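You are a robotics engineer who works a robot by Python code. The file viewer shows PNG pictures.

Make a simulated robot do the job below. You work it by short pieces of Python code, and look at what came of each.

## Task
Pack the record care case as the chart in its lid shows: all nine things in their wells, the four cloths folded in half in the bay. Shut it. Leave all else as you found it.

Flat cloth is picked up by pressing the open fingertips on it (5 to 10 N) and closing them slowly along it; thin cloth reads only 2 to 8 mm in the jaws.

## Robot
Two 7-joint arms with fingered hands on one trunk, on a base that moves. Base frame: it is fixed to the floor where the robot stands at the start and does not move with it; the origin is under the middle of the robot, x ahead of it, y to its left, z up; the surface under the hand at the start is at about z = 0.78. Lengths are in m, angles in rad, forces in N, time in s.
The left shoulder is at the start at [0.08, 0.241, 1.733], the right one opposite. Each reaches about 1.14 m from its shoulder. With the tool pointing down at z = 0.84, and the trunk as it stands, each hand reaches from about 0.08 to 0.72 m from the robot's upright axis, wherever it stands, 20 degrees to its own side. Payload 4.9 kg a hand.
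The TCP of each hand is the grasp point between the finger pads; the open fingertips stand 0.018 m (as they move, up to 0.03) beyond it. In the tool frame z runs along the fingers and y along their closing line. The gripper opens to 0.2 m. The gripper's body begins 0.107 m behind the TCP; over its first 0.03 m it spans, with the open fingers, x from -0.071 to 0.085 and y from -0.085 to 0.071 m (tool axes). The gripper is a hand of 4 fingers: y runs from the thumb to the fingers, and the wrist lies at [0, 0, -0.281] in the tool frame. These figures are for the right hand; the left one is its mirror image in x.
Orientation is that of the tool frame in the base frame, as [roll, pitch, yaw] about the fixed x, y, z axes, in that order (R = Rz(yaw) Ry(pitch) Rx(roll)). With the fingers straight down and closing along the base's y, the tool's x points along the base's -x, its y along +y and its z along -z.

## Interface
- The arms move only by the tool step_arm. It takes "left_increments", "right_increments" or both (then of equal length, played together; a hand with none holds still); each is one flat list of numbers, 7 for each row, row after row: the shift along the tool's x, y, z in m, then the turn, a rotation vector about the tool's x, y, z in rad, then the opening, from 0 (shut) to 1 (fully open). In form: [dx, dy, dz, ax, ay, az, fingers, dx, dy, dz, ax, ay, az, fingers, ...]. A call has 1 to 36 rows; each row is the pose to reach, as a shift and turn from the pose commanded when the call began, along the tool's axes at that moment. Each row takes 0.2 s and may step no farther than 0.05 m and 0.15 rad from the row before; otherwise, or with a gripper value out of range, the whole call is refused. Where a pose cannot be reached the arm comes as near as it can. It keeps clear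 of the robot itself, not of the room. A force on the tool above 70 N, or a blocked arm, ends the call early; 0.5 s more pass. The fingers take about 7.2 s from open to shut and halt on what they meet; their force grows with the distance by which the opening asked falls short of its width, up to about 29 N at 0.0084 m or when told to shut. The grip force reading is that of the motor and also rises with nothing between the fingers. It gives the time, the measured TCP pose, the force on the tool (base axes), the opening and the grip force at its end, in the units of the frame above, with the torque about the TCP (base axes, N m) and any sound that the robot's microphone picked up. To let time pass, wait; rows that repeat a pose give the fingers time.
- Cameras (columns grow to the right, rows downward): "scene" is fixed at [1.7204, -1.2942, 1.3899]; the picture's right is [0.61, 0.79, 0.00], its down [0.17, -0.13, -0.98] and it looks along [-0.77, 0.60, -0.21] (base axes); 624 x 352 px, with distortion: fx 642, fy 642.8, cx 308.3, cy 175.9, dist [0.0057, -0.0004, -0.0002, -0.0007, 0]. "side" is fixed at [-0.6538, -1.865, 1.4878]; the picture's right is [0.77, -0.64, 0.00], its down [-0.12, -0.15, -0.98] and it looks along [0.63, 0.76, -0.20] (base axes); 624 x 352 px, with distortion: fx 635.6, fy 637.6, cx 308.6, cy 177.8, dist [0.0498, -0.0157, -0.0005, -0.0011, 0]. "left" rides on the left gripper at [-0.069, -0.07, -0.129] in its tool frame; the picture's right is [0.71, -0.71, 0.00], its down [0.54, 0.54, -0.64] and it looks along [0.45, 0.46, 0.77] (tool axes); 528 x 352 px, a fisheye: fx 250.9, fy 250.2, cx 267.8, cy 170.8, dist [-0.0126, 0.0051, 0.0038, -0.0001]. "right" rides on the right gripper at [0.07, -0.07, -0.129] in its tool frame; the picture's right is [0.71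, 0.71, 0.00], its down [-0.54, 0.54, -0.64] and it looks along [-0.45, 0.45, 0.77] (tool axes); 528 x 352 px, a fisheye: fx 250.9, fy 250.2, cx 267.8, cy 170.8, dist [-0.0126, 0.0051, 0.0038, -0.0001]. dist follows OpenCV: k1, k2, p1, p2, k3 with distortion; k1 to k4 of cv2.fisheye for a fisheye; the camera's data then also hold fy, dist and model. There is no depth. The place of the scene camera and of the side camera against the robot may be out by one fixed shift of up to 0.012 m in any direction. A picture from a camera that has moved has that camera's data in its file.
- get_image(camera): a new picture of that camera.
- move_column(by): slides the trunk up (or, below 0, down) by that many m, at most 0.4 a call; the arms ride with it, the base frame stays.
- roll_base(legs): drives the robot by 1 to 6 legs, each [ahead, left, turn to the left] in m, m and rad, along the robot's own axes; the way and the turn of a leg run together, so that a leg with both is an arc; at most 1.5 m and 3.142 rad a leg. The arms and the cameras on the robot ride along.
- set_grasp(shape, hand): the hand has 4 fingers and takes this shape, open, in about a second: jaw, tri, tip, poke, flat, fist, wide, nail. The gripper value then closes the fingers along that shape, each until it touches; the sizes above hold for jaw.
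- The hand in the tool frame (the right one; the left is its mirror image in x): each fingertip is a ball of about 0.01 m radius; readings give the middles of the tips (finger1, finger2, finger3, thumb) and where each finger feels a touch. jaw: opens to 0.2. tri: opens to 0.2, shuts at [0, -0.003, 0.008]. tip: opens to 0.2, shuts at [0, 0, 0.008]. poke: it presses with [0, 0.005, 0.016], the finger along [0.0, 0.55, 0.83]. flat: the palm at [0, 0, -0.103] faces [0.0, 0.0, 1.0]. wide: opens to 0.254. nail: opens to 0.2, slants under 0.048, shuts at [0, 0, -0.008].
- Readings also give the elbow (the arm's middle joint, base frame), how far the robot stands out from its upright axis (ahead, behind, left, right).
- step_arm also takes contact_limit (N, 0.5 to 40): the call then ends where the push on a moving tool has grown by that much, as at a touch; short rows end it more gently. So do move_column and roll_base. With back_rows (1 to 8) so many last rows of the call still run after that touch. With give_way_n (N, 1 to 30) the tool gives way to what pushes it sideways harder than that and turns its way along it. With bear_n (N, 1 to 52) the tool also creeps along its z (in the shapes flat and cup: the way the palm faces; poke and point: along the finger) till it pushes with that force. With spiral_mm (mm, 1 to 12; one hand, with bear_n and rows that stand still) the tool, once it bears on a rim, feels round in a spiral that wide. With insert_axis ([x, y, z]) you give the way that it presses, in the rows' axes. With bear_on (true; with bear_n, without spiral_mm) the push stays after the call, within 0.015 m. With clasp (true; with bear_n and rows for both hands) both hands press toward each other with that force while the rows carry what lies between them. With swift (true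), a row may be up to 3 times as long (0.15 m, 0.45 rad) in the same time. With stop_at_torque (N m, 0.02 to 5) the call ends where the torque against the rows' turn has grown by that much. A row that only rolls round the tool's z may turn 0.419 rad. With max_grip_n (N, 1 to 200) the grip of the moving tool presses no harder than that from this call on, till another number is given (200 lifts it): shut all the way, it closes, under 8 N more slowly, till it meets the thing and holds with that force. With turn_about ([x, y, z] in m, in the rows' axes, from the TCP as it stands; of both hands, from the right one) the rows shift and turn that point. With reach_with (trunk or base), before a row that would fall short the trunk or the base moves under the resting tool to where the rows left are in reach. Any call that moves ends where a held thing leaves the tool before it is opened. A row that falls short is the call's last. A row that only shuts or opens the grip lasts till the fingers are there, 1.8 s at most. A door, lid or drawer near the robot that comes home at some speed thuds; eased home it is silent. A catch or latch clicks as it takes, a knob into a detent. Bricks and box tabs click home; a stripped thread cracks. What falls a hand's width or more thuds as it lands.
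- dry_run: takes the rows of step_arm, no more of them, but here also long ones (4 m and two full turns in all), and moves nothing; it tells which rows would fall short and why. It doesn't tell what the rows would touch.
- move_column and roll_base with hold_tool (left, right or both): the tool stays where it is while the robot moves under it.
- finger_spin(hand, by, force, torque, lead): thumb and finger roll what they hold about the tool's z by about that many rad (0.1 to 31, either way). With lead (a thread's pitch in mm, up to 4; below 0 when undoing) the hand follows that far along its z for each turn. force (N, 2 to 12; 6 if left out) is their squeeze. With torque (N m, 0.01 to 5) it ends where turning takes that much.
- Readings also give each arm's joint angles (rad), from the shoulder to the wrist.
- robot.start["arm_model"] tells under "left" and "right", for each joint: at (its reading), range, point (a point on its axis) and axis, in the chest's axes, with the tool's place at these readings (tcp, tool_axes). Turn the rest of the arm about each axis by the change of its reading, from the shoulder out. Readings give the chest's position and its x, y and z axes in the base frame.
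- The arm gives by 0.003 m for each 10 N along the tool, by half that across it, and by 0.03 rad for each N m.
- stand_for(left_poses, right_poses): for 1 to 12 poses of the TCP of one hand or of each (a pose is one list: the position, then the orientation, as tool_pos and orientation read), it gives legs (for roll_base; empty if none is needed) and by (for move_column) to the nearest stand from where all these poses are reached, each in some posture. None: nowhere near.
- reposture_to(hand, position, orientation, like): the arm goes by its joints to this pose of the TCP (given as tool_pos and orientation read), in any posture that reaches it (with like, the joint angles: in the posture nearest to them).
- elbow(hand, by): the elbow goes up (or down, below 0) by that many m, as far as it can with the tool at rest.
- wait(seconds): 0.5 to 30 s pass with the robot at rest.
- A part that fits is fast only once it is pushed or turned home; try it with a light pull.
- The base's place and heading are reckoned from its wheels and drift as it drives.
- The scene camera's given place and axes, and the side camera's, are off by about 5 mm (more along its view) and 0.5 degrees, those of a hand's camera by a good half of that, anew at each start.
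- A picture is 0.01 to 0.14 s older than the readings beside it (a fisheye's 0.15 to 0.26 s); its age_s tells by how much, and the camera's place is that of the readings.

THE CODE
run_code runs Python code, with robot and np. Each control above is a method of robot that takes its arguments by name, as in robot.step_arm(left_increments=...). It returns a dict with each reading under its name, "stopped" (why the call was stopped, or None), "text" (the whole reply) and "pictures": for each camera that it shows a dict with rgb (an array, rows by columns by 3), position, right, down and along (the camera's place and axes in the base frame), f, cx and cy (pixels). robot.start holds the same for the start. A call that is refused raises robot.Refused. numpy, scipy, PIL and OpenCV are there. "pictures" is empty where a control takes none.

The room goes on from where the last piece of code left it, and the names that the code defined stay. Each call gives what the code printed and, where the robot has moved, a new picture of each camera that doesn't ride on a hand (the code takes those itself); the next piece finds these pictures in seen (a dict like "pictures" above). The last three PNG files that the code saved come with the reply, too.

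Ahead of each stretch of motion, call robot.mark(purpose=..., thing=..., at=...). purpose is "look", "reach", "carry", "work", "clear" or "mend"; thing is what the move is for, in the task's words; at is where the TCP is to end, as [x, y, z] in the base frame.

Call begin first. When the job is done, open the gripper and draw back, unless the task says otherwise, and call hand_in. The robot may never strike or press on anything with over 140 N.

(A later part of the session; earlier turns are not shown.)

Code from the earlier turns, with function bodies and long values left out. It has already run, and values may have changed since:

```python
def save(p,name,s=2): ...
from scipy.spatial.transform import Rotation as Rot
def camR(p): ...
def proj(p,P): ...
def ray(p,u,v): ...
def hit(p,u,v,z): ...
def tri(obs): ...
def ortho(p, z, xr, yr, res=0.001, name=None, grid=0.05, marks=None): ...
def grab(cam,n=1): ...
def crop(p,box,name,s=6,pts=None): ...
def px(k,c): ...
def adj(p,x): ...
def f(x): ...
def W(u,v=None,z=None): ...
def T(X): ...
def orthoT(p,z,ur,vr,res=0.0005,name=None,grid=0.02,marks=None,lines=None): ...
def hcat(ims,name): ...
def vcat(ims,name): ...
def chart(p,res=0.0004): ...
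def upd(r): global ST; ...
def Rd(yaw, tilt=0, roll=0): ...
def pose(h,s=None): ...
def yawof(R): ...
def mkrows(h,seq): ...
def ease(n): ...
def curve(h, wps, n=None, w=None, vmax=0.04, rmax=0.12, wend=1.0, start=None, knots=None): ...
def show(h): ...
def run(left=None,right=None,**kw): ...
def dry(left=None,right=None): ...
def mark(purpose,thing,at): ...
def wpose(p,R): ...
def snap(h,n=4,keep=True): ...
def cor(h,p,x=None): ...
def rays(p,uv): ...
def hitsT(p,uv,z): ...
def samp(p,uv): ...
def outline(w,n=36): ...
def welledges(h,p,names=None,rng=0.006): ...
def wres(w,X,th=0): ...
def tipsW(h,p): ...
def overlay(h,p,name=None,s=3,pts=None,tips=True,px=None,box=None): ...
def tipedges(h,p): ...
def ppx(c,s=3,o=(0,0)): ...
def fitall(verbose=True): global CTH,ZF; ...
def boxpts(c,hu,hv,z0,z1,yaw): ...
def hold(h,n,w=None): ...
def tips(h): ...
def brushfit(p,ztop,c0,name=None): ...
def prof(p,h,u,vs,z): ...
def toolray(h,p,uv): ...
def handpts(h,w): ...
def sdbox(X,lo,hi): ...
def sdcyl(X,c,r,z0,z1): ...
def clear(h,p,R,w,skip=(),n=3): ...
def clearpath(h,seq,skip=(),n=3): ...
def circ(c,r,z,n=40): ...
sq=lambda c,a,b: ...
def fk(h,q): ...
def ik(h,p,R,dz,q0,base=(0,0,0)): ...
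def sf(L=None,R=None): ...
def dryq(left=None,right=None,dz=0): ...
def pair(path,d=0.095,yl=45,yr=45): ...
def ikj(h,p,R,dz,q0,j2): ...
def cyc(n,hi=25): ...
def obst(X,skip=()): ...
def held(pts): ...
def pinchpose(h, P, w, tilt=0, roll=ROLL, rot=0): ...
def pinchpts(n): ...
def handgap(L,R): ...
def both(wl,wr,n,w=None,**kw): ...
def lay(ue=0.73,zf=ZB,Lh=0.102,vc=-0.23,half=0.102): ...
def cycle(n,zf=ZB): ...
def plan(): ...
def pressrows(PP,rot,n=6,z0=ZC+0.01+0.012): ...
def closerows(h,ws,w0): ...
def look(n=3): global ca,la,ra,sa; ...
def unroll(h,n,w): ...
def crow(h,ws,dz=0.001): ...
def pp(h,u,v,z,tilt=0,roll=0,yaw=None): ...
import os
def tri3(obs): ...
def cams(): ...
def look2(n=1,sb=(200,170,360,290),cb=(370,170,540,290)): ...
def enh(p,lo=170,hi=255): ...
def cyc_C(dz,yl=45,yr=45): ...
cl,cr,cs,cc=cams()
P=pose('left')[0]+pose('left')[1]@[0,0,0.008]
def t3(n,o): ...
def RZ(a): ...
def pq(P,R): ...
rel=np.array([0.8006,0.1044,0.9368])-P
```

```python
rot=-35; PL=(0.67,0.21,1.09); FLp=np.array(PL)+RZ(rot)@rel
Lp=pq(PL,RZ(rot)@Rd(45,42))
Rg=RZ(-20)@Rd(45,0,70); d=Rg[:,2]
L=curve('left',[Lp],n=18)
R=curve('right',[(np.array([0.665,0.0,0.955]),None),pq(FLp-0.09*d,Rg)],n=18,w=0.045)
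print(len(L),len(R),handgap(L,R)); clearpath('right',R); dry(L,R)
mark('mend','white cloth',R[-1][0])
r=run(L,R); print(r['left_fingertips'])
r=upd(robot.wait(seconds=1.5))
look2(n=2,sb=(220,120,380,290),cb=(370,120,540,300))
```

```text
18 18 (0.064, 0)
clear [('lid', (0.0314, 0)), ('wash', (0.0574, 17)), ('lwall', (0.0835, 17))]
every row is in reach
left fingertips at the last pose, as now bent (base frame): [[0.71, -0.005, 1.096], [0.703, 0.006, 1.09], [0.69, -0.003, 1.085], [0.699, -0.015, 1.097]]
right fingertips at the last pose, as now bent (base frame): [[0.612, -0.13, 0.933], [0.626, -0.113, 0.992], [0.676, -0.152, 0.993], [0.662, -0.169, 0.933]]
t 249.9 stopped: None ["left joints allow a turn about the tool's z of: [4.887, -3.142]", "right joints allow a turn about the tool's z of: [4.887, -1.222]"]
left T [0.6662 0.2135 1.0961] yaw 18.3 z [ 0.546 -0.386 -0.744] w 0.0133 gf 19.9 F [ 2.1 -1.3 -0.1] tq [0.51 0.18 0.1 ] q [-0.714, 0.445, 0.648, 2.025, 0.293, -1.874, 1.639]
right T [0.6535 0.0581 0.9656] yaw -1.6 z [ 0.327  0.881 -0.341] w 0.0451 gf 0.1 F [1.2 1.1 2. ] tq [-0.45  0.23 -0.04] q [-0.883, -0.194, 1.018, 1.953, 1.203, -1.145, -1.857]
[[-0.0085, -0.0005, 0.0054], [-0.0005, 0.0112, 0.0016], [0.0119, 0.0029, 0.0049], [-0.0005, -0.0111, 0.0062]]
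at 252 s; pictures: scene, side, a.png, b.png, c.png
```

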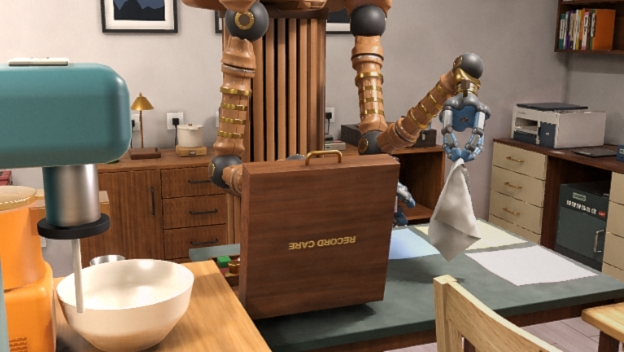

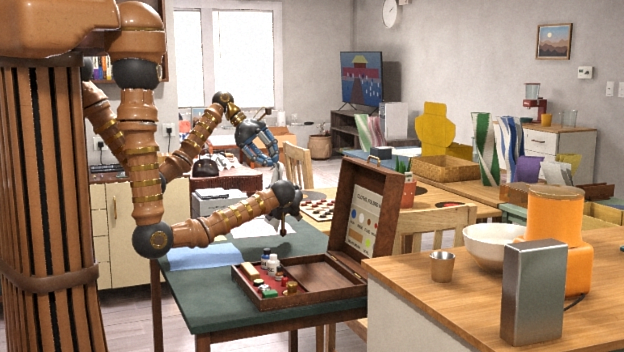

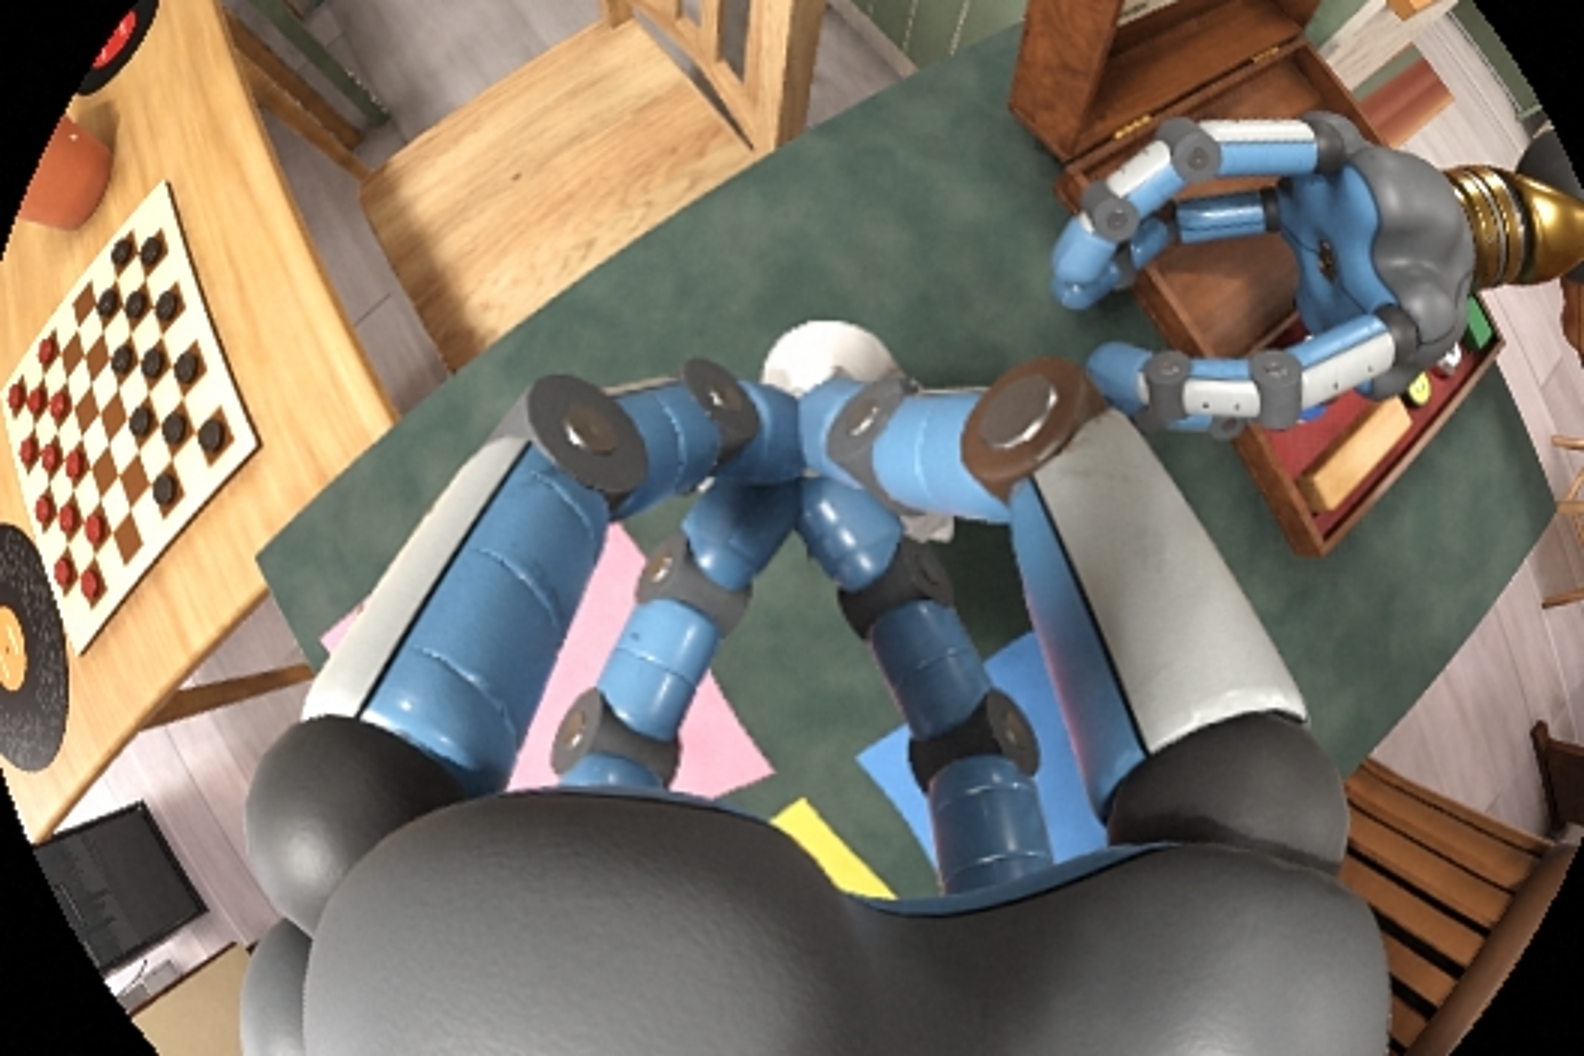

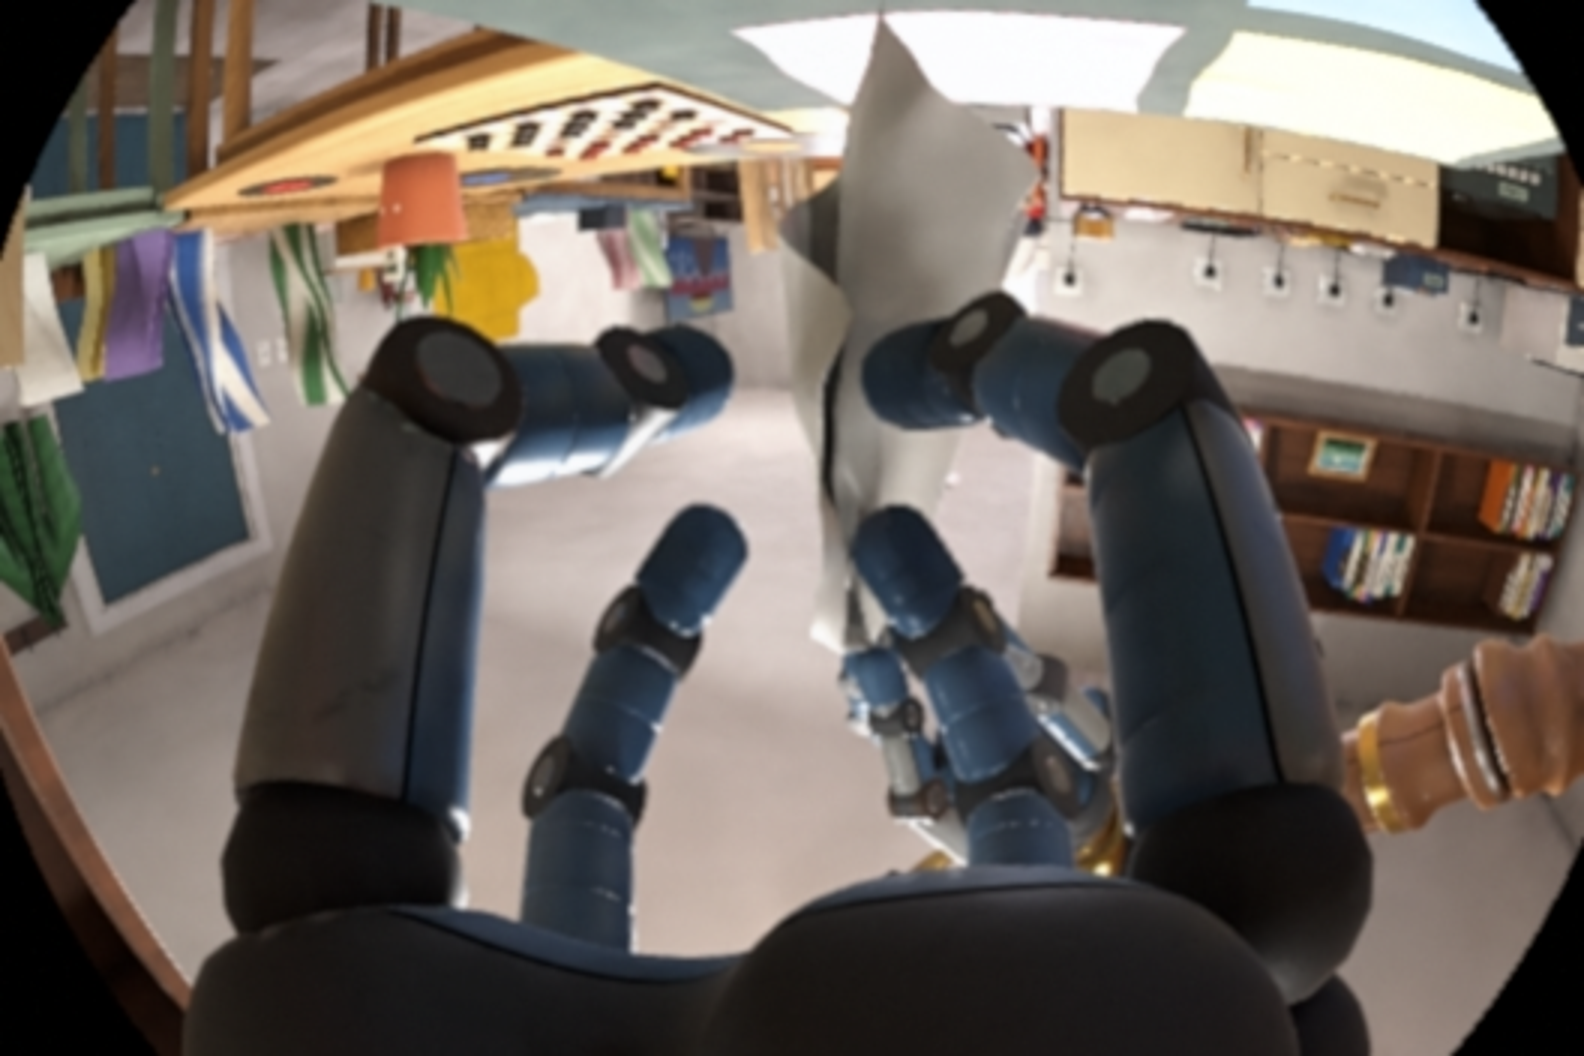

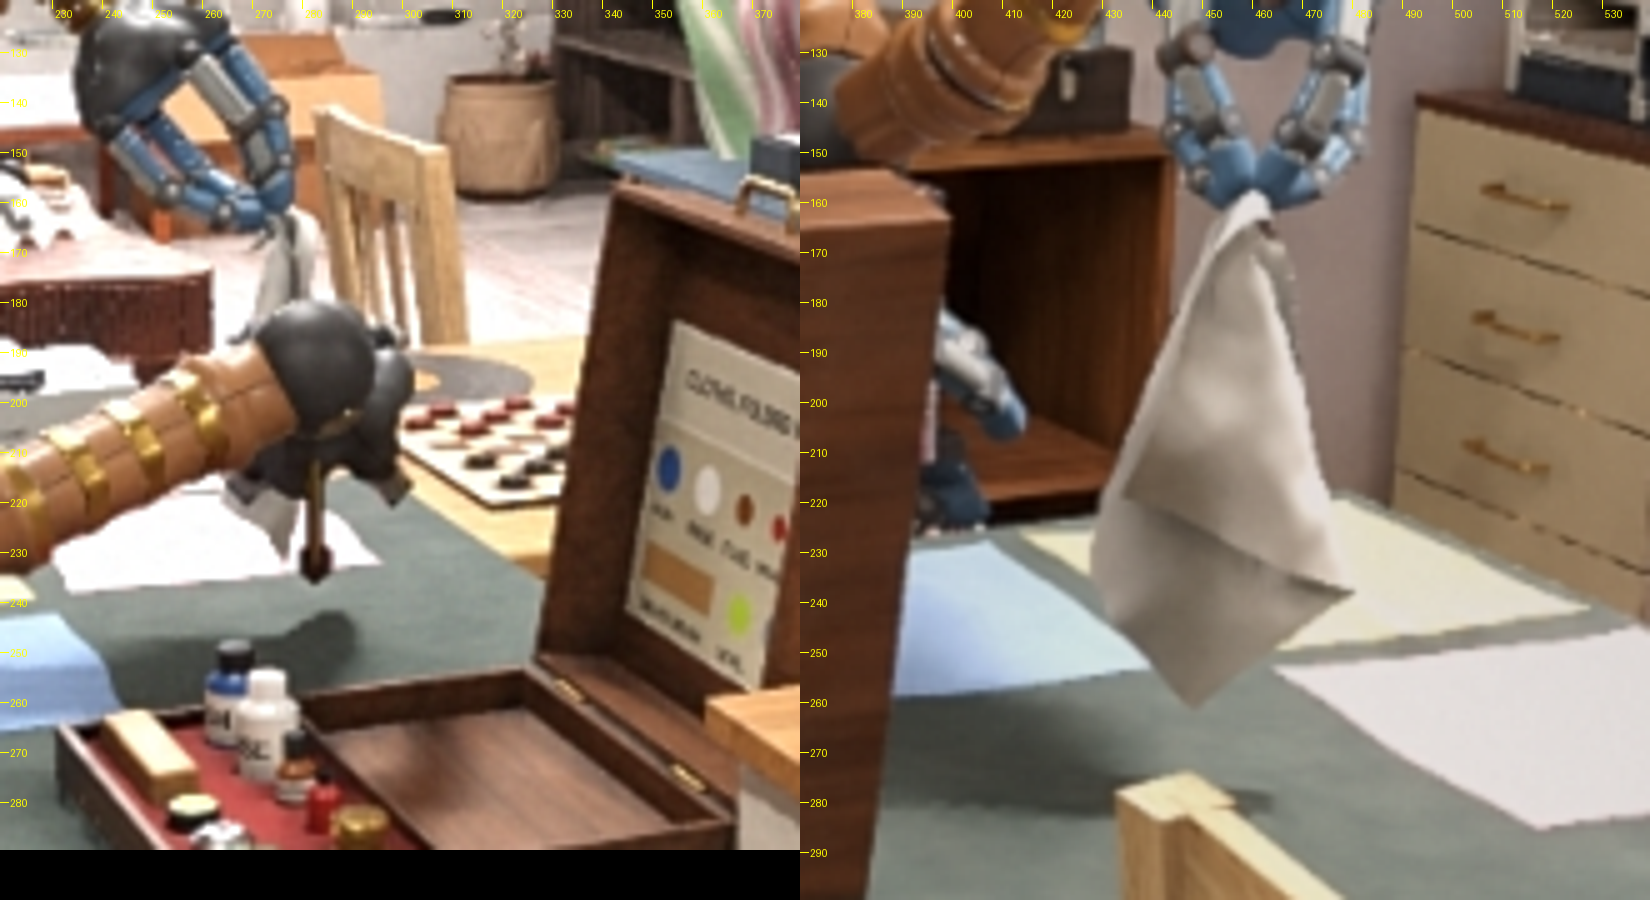

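```python
cl,cr,cs,cc=cams()
P=pose('left')[0]+pose('left')[1]@[0,0,0.008]; print(P)
crop(ra,(240,0,360,230),'a.png',5)
crop(ca,(415,150,495,270),'b.png',9)
X=t3('FL',[(cr,(282.5,102)),(cc,(434,218.5))])
t3('FR',[(cr,(293.5,3)),(cc,(448,261.5))])
t3('lfold',[(cr,(260,74)),(cc,(480,238))])
t3('rfold',[(cr,(327,55)),(cc,(428.5,238))])
pR,RR=pose('right'); print('in tool',RR.T@(X-pR))
os.remove('c.png')
```

```text
[0.67059    0.21044038 1.09024815]
FL [0.67   0.1474 0.9336] [0.0, 0.0] 0.169
FR [0.6731 0.1979 0.8137] [0.0035, 0.0035] 0.277
lfold [0.7369 0.2496 0.8955] [0.007, 0.007] 0.209
rfold [0.6316 0.157  0.8777] [0.0089, 0.0089] 0.223
in tool [0.01076651 0.01130932 0.09500772]
at 252 s; pictures: a.png, b.png
```

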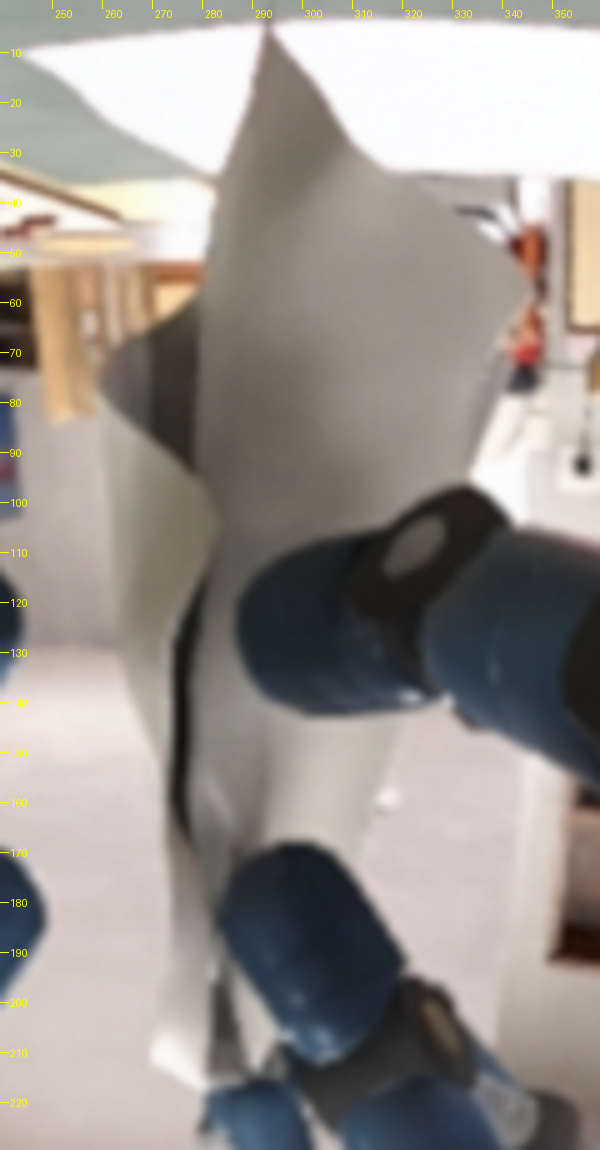

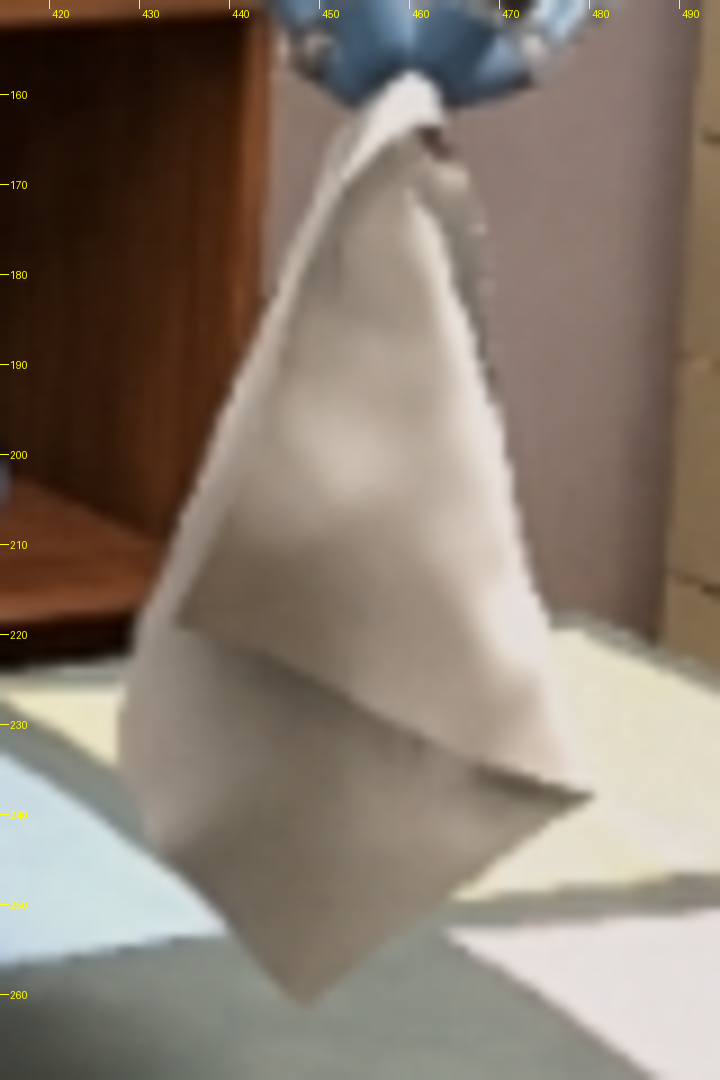

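```python
def edge3(pa,pts,pb,curvepts):
    C=np.array(curvepts,float); t=np.linspace(0,len(C)-1,300); CC=np.c_[np.interp(t,range(len(C)),C[:,0]),np.interp(t,range(len(C)),C[:,1])]
    out=[]
    for q in pts:
        best=min((tri3([(pa,q),(pb,tuple(c))]) for c in CC[::3]),key=lambda x:sum(x[1])); out.append(best[0]); print(q,best)
    return np.array(out)
E1=edge3(cc,[(434,218.5),(443,222),(452,226.5),(461,231.5),(470,235)],cr,[(282.5,102),(279,95),(272,88),(266,83),(260,76)])
E2=edge3(cc,[(437,212),(440,205),(443,196),(446,186)],cr,[(282.5,104),(280,111),(276,121),(274,132),(273.5,145),(274.5,160),(278,172),(280,190)])
E3=edge3(cc,[(428,230),(430,218),(434,208)],cr,[(300,60),(300,80),(298,100),(296,120),(294,140)])
```

```text
(434, 218.5) (array([0.67  , 0.1474, 0.9336]), [0.0, 0.0])
(443, 222) (array([0.6825, 0.1676, 0.9255]), [0.0001, 0.0001])
(452, 226.5) (array([0.6997, 0.185 , 0.9162]), [0.0001, 0.0001])
(461, 231.5) (array([0.7158, 0.2031, 0.906 ]), [0.0007, 0.0007])
(470, 235) (array([0.726 , 0.2249, 0.9013]), [0.0049, 0.0049])
(437, 212) (array([0.6772, 0.151 , 0.9524]), [0.0, 0.0])
(440, 205) (array([0.6817, 0.1563, 0.9713]), [0.0002, 0.0002])
(443, 196) (array([0.6833, 0.1629, 0.9949]), [0.0001, 0.0001])
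(446, 186) (array([0.6812, 0.1718, 1.0197]), [0.0001, 0.0001])
(428, 230) (array([0.6518, 0.1421, 0.8979]), [0.0002, 0.0002])
(430, 218) (array([0.6541, 0.1449, 0.931 ]), [0.0001, 0.0001])
(434, 208) (array([0.6582, 0.153 , 0.9581]), [0.0001, 0.0001])
at 252 s; pictures: none, as the robot has not moved
```

```python
t3('rfold',[(cl,(317,178)),(cc,(428.5,238))])
Rg=RZ(-38)@Rd(45,0,70); d=Rg[:,2]; TG=np.array([0.6863,0.1657,0.9417])
R=curve('right',[pq(TG-0.055*d,Rg),pq(TG-0.03*d,Rg),pq(TG,Rg)],n=10,w=0.036)
print(len(R),handgap(hold('left',len(R)),R)); clearpath('right',R); dry(None,R)
mark('mend','white cloth',R[-1][0])
r=run(None,R)
r=upd(robot.wait(seconds=0.5))
look2(n=2,sb=(220,120,380,290),cb=(390,130,500,280))
```

```text
rfold [0.6146 0.16   0.8647] [0.0065, 0.0065] 0.238
10 (0.0697, 9)
clear [('wash', (0.0556, 0)), ('lwall', (0.0825, 1)), ('div', (0.0827, 1))]
every row is in reach
right fingertips at the last pose, as now bent (base frame): [[0.684, -0.04, 0.92], [0.697, -0.031, 0.963], [0.722, -0.069, 0.963], [0.71, -0.077, 0.921]]
t 254.5 stopped: None ["right joints allow a turn about the tool's z of: [4.538, -2.967]"]
right T [0.6812 0.1601 0.9448] yaw -18.7 z [ 0.576  0.742 -0.343] w 0.0367 gf 0.1 F [ 1.9  1.  -0.9] tq [ 0.08 -0.07  0.02] q [-0.833, -0.159, 0.656, 1.934, 0.691, -0.698, -1.407]
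at 258 s; pictures: scene, side, a.png, b.png, c.png
```

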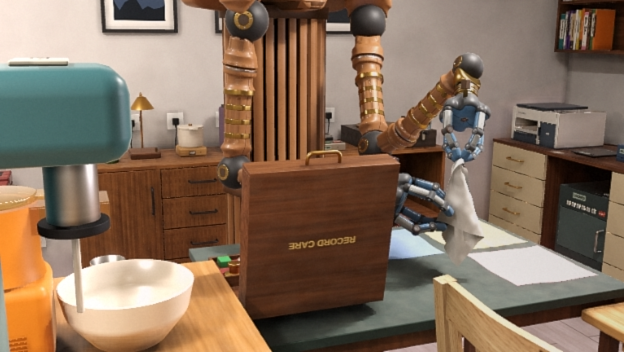

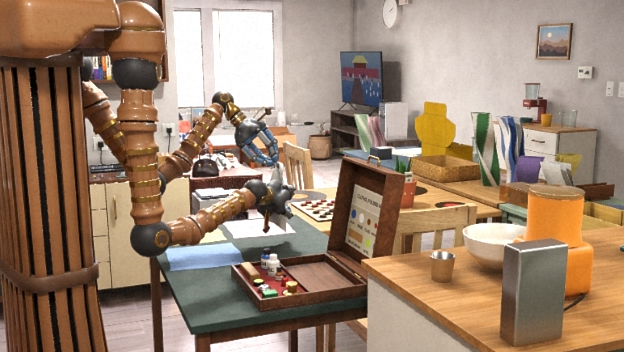

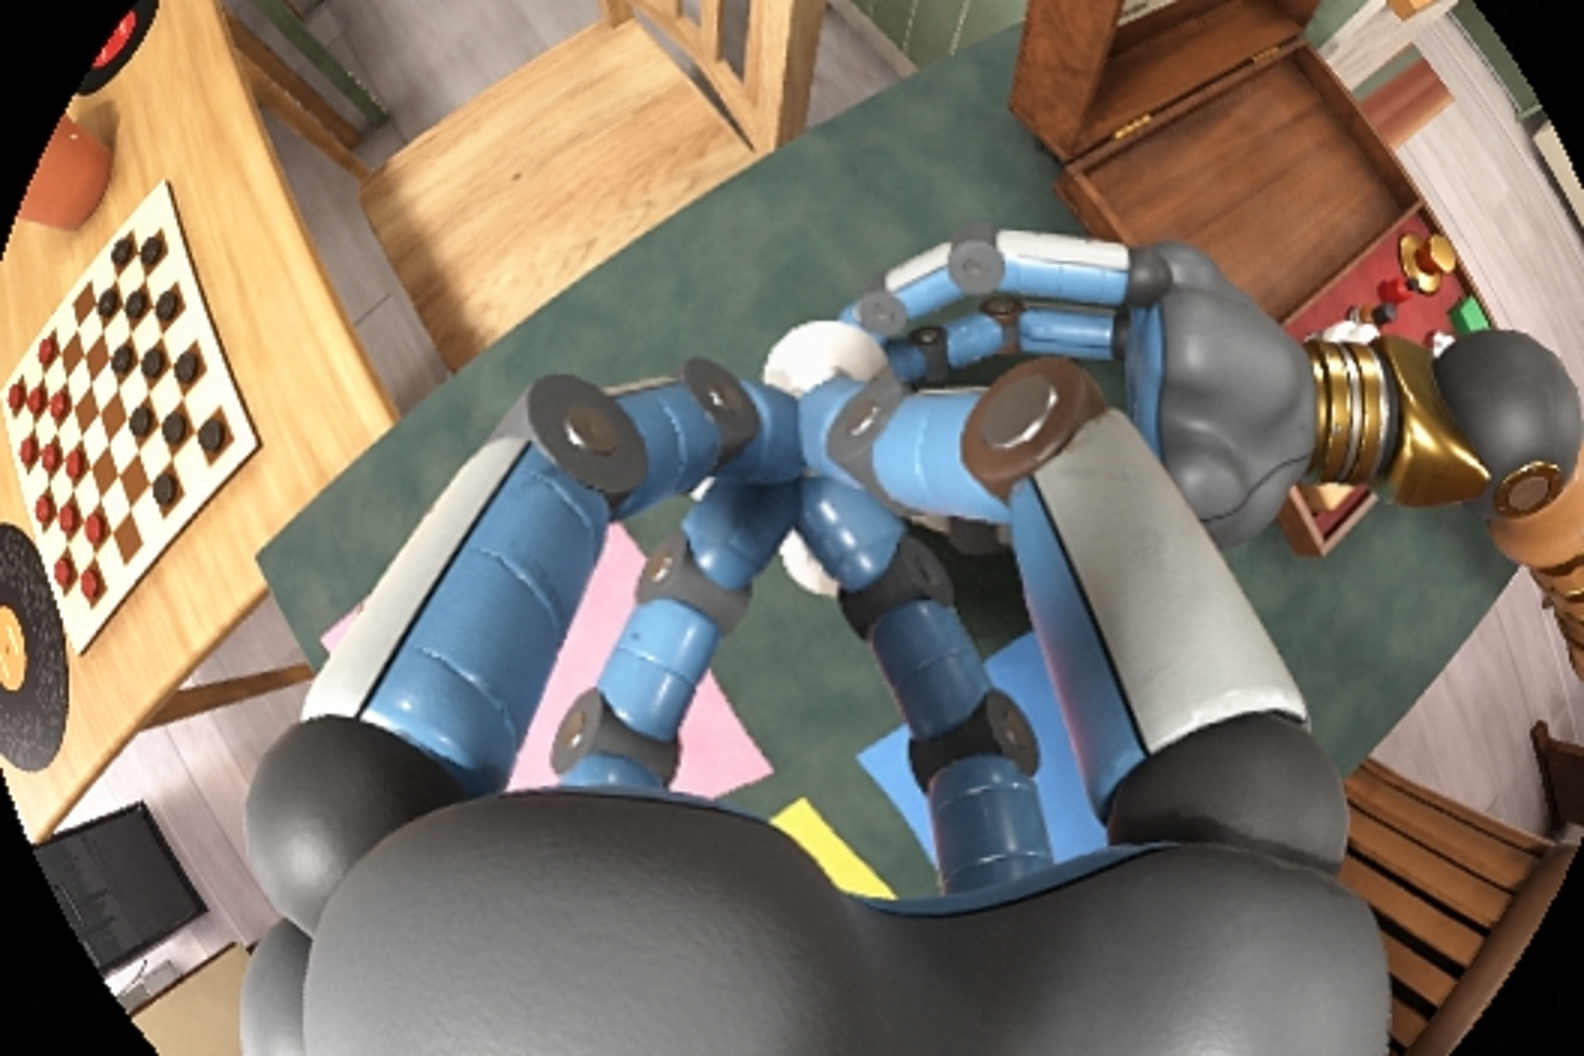

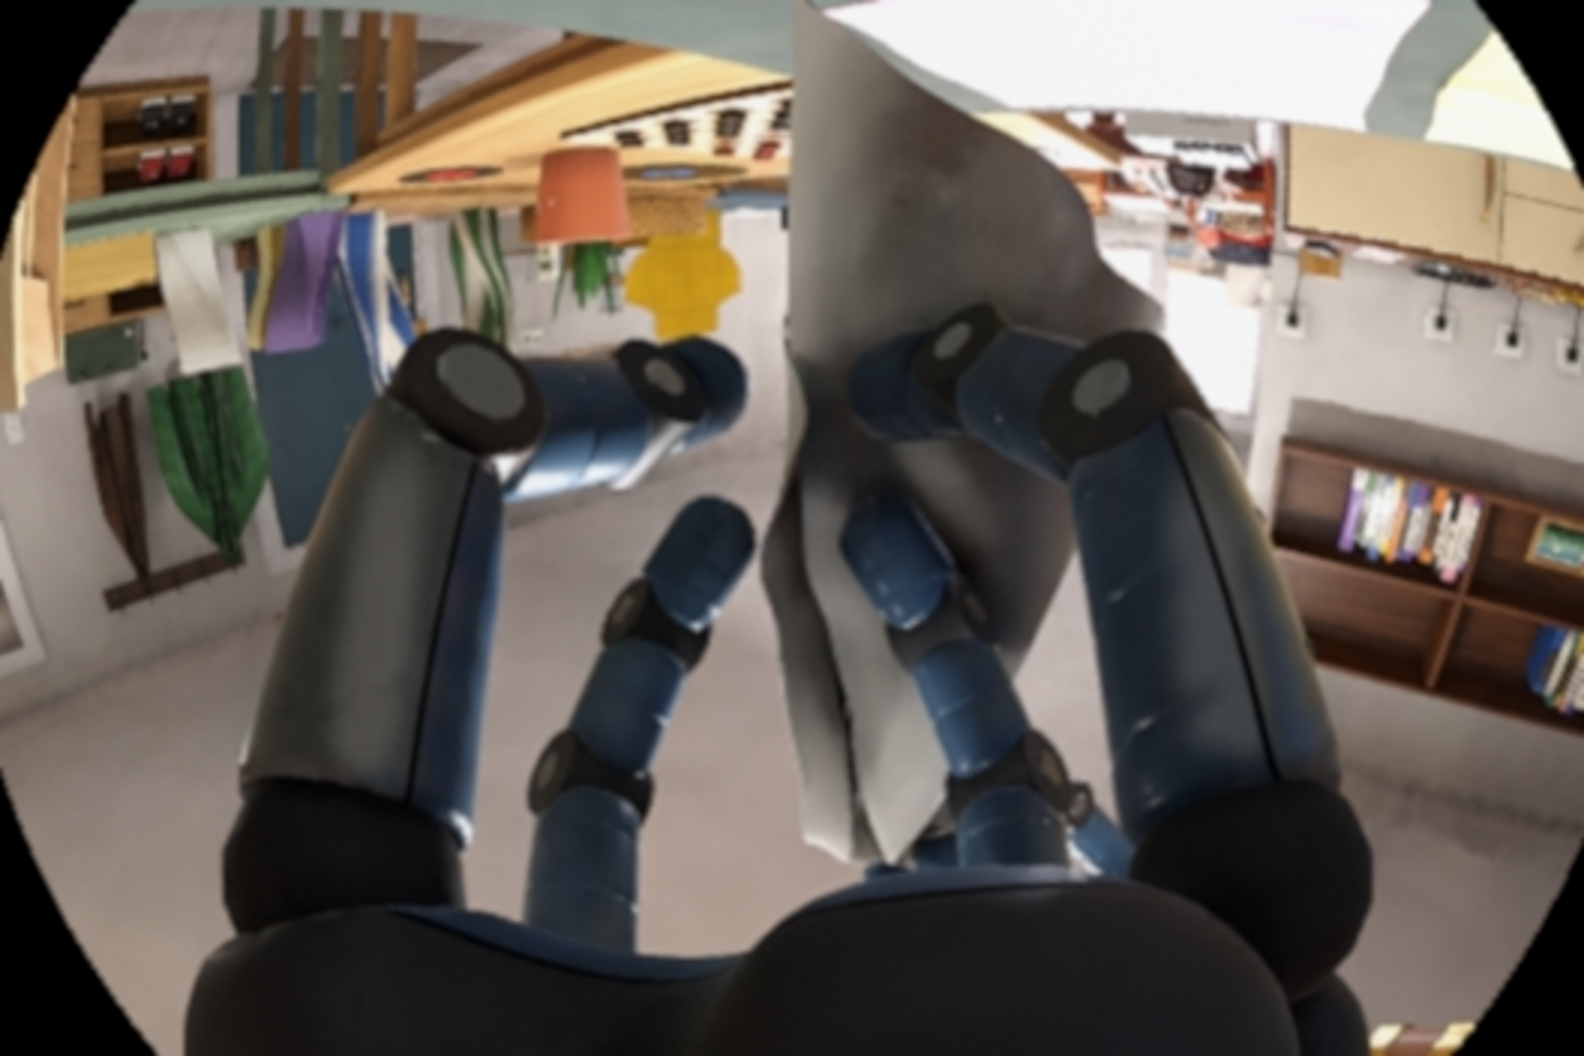

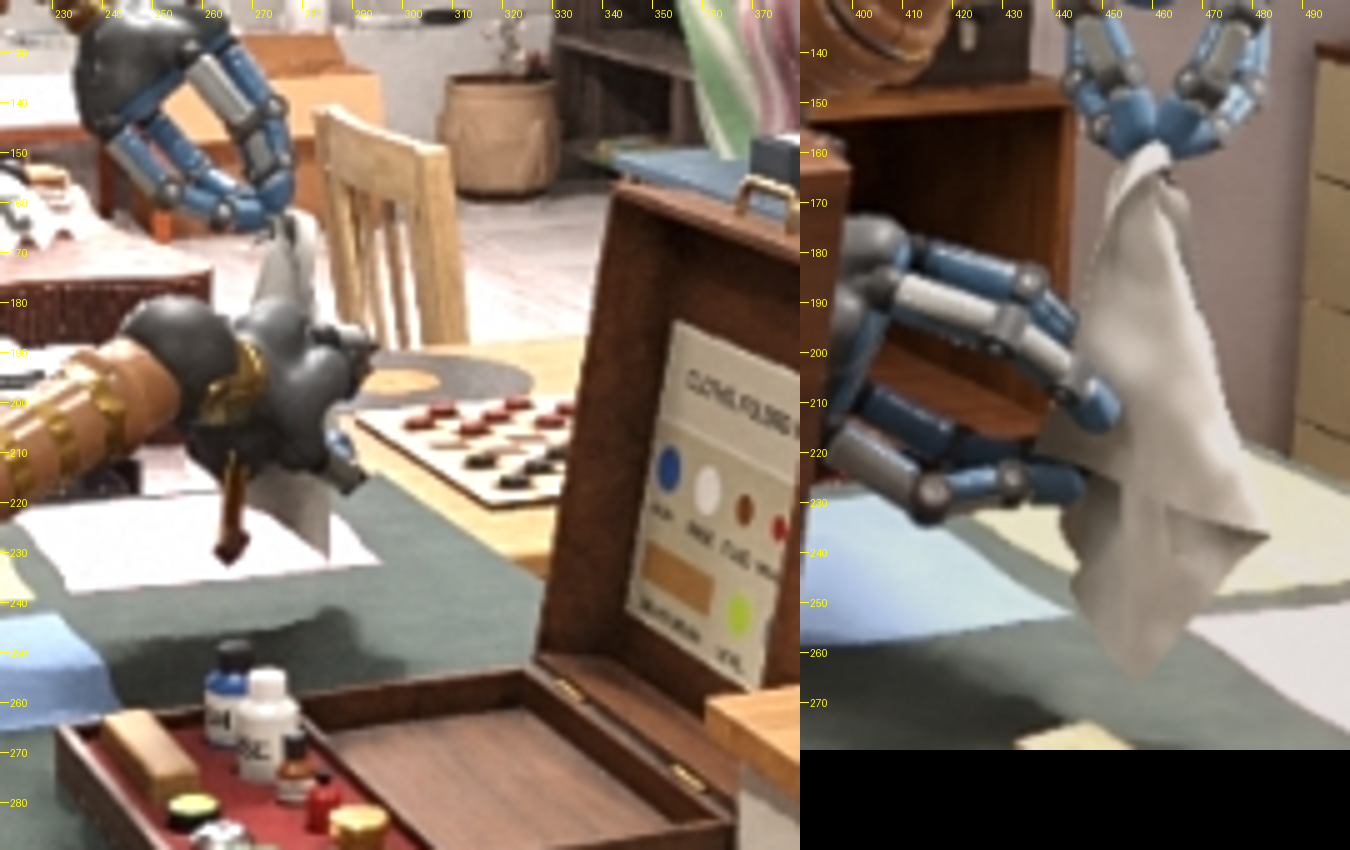

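```python
p,Rr=pose('right')
p1=p-0.006*d+np.array([0,0,0.002])
R=[((p+p1)/2,Rr,0.03/0.2),(p1,Rr,0.022/0.2),(p1,Rr,0),(p1,Rr,0)]
mark('mend','white cloth',p1)
r=run(None,R); print(r['right_fingertips'])
look2(n=1,sb=(220,120,380,290),cb=(390,130,500,280))
```

```text
t 260.9 stopped: None ["right joints allow a turn about the tool's z of: [4.538, -2.967]"]
right T [0.6777 0.1555 0.9487] yaw -18.6 z [ 0.574  0.744 -0.343] w 0.0 gf 19.7 F [ 2.2  2.3 -0.8] tq [ 0.07  0.04 -0.11] q [-0.829, -0.173, 0.653, 1.953, 0.689, -0.703, -1.398]
[[0.0098, 0.0022, 0.0133], [0.0016, 0.0111, 0.0114], [-0.0104, 0.0019, 0.0134], [0.0001, -0.0083, 0.0126]]
at 264 s; pictures: scene, side, a.png, b.png, c.png
```

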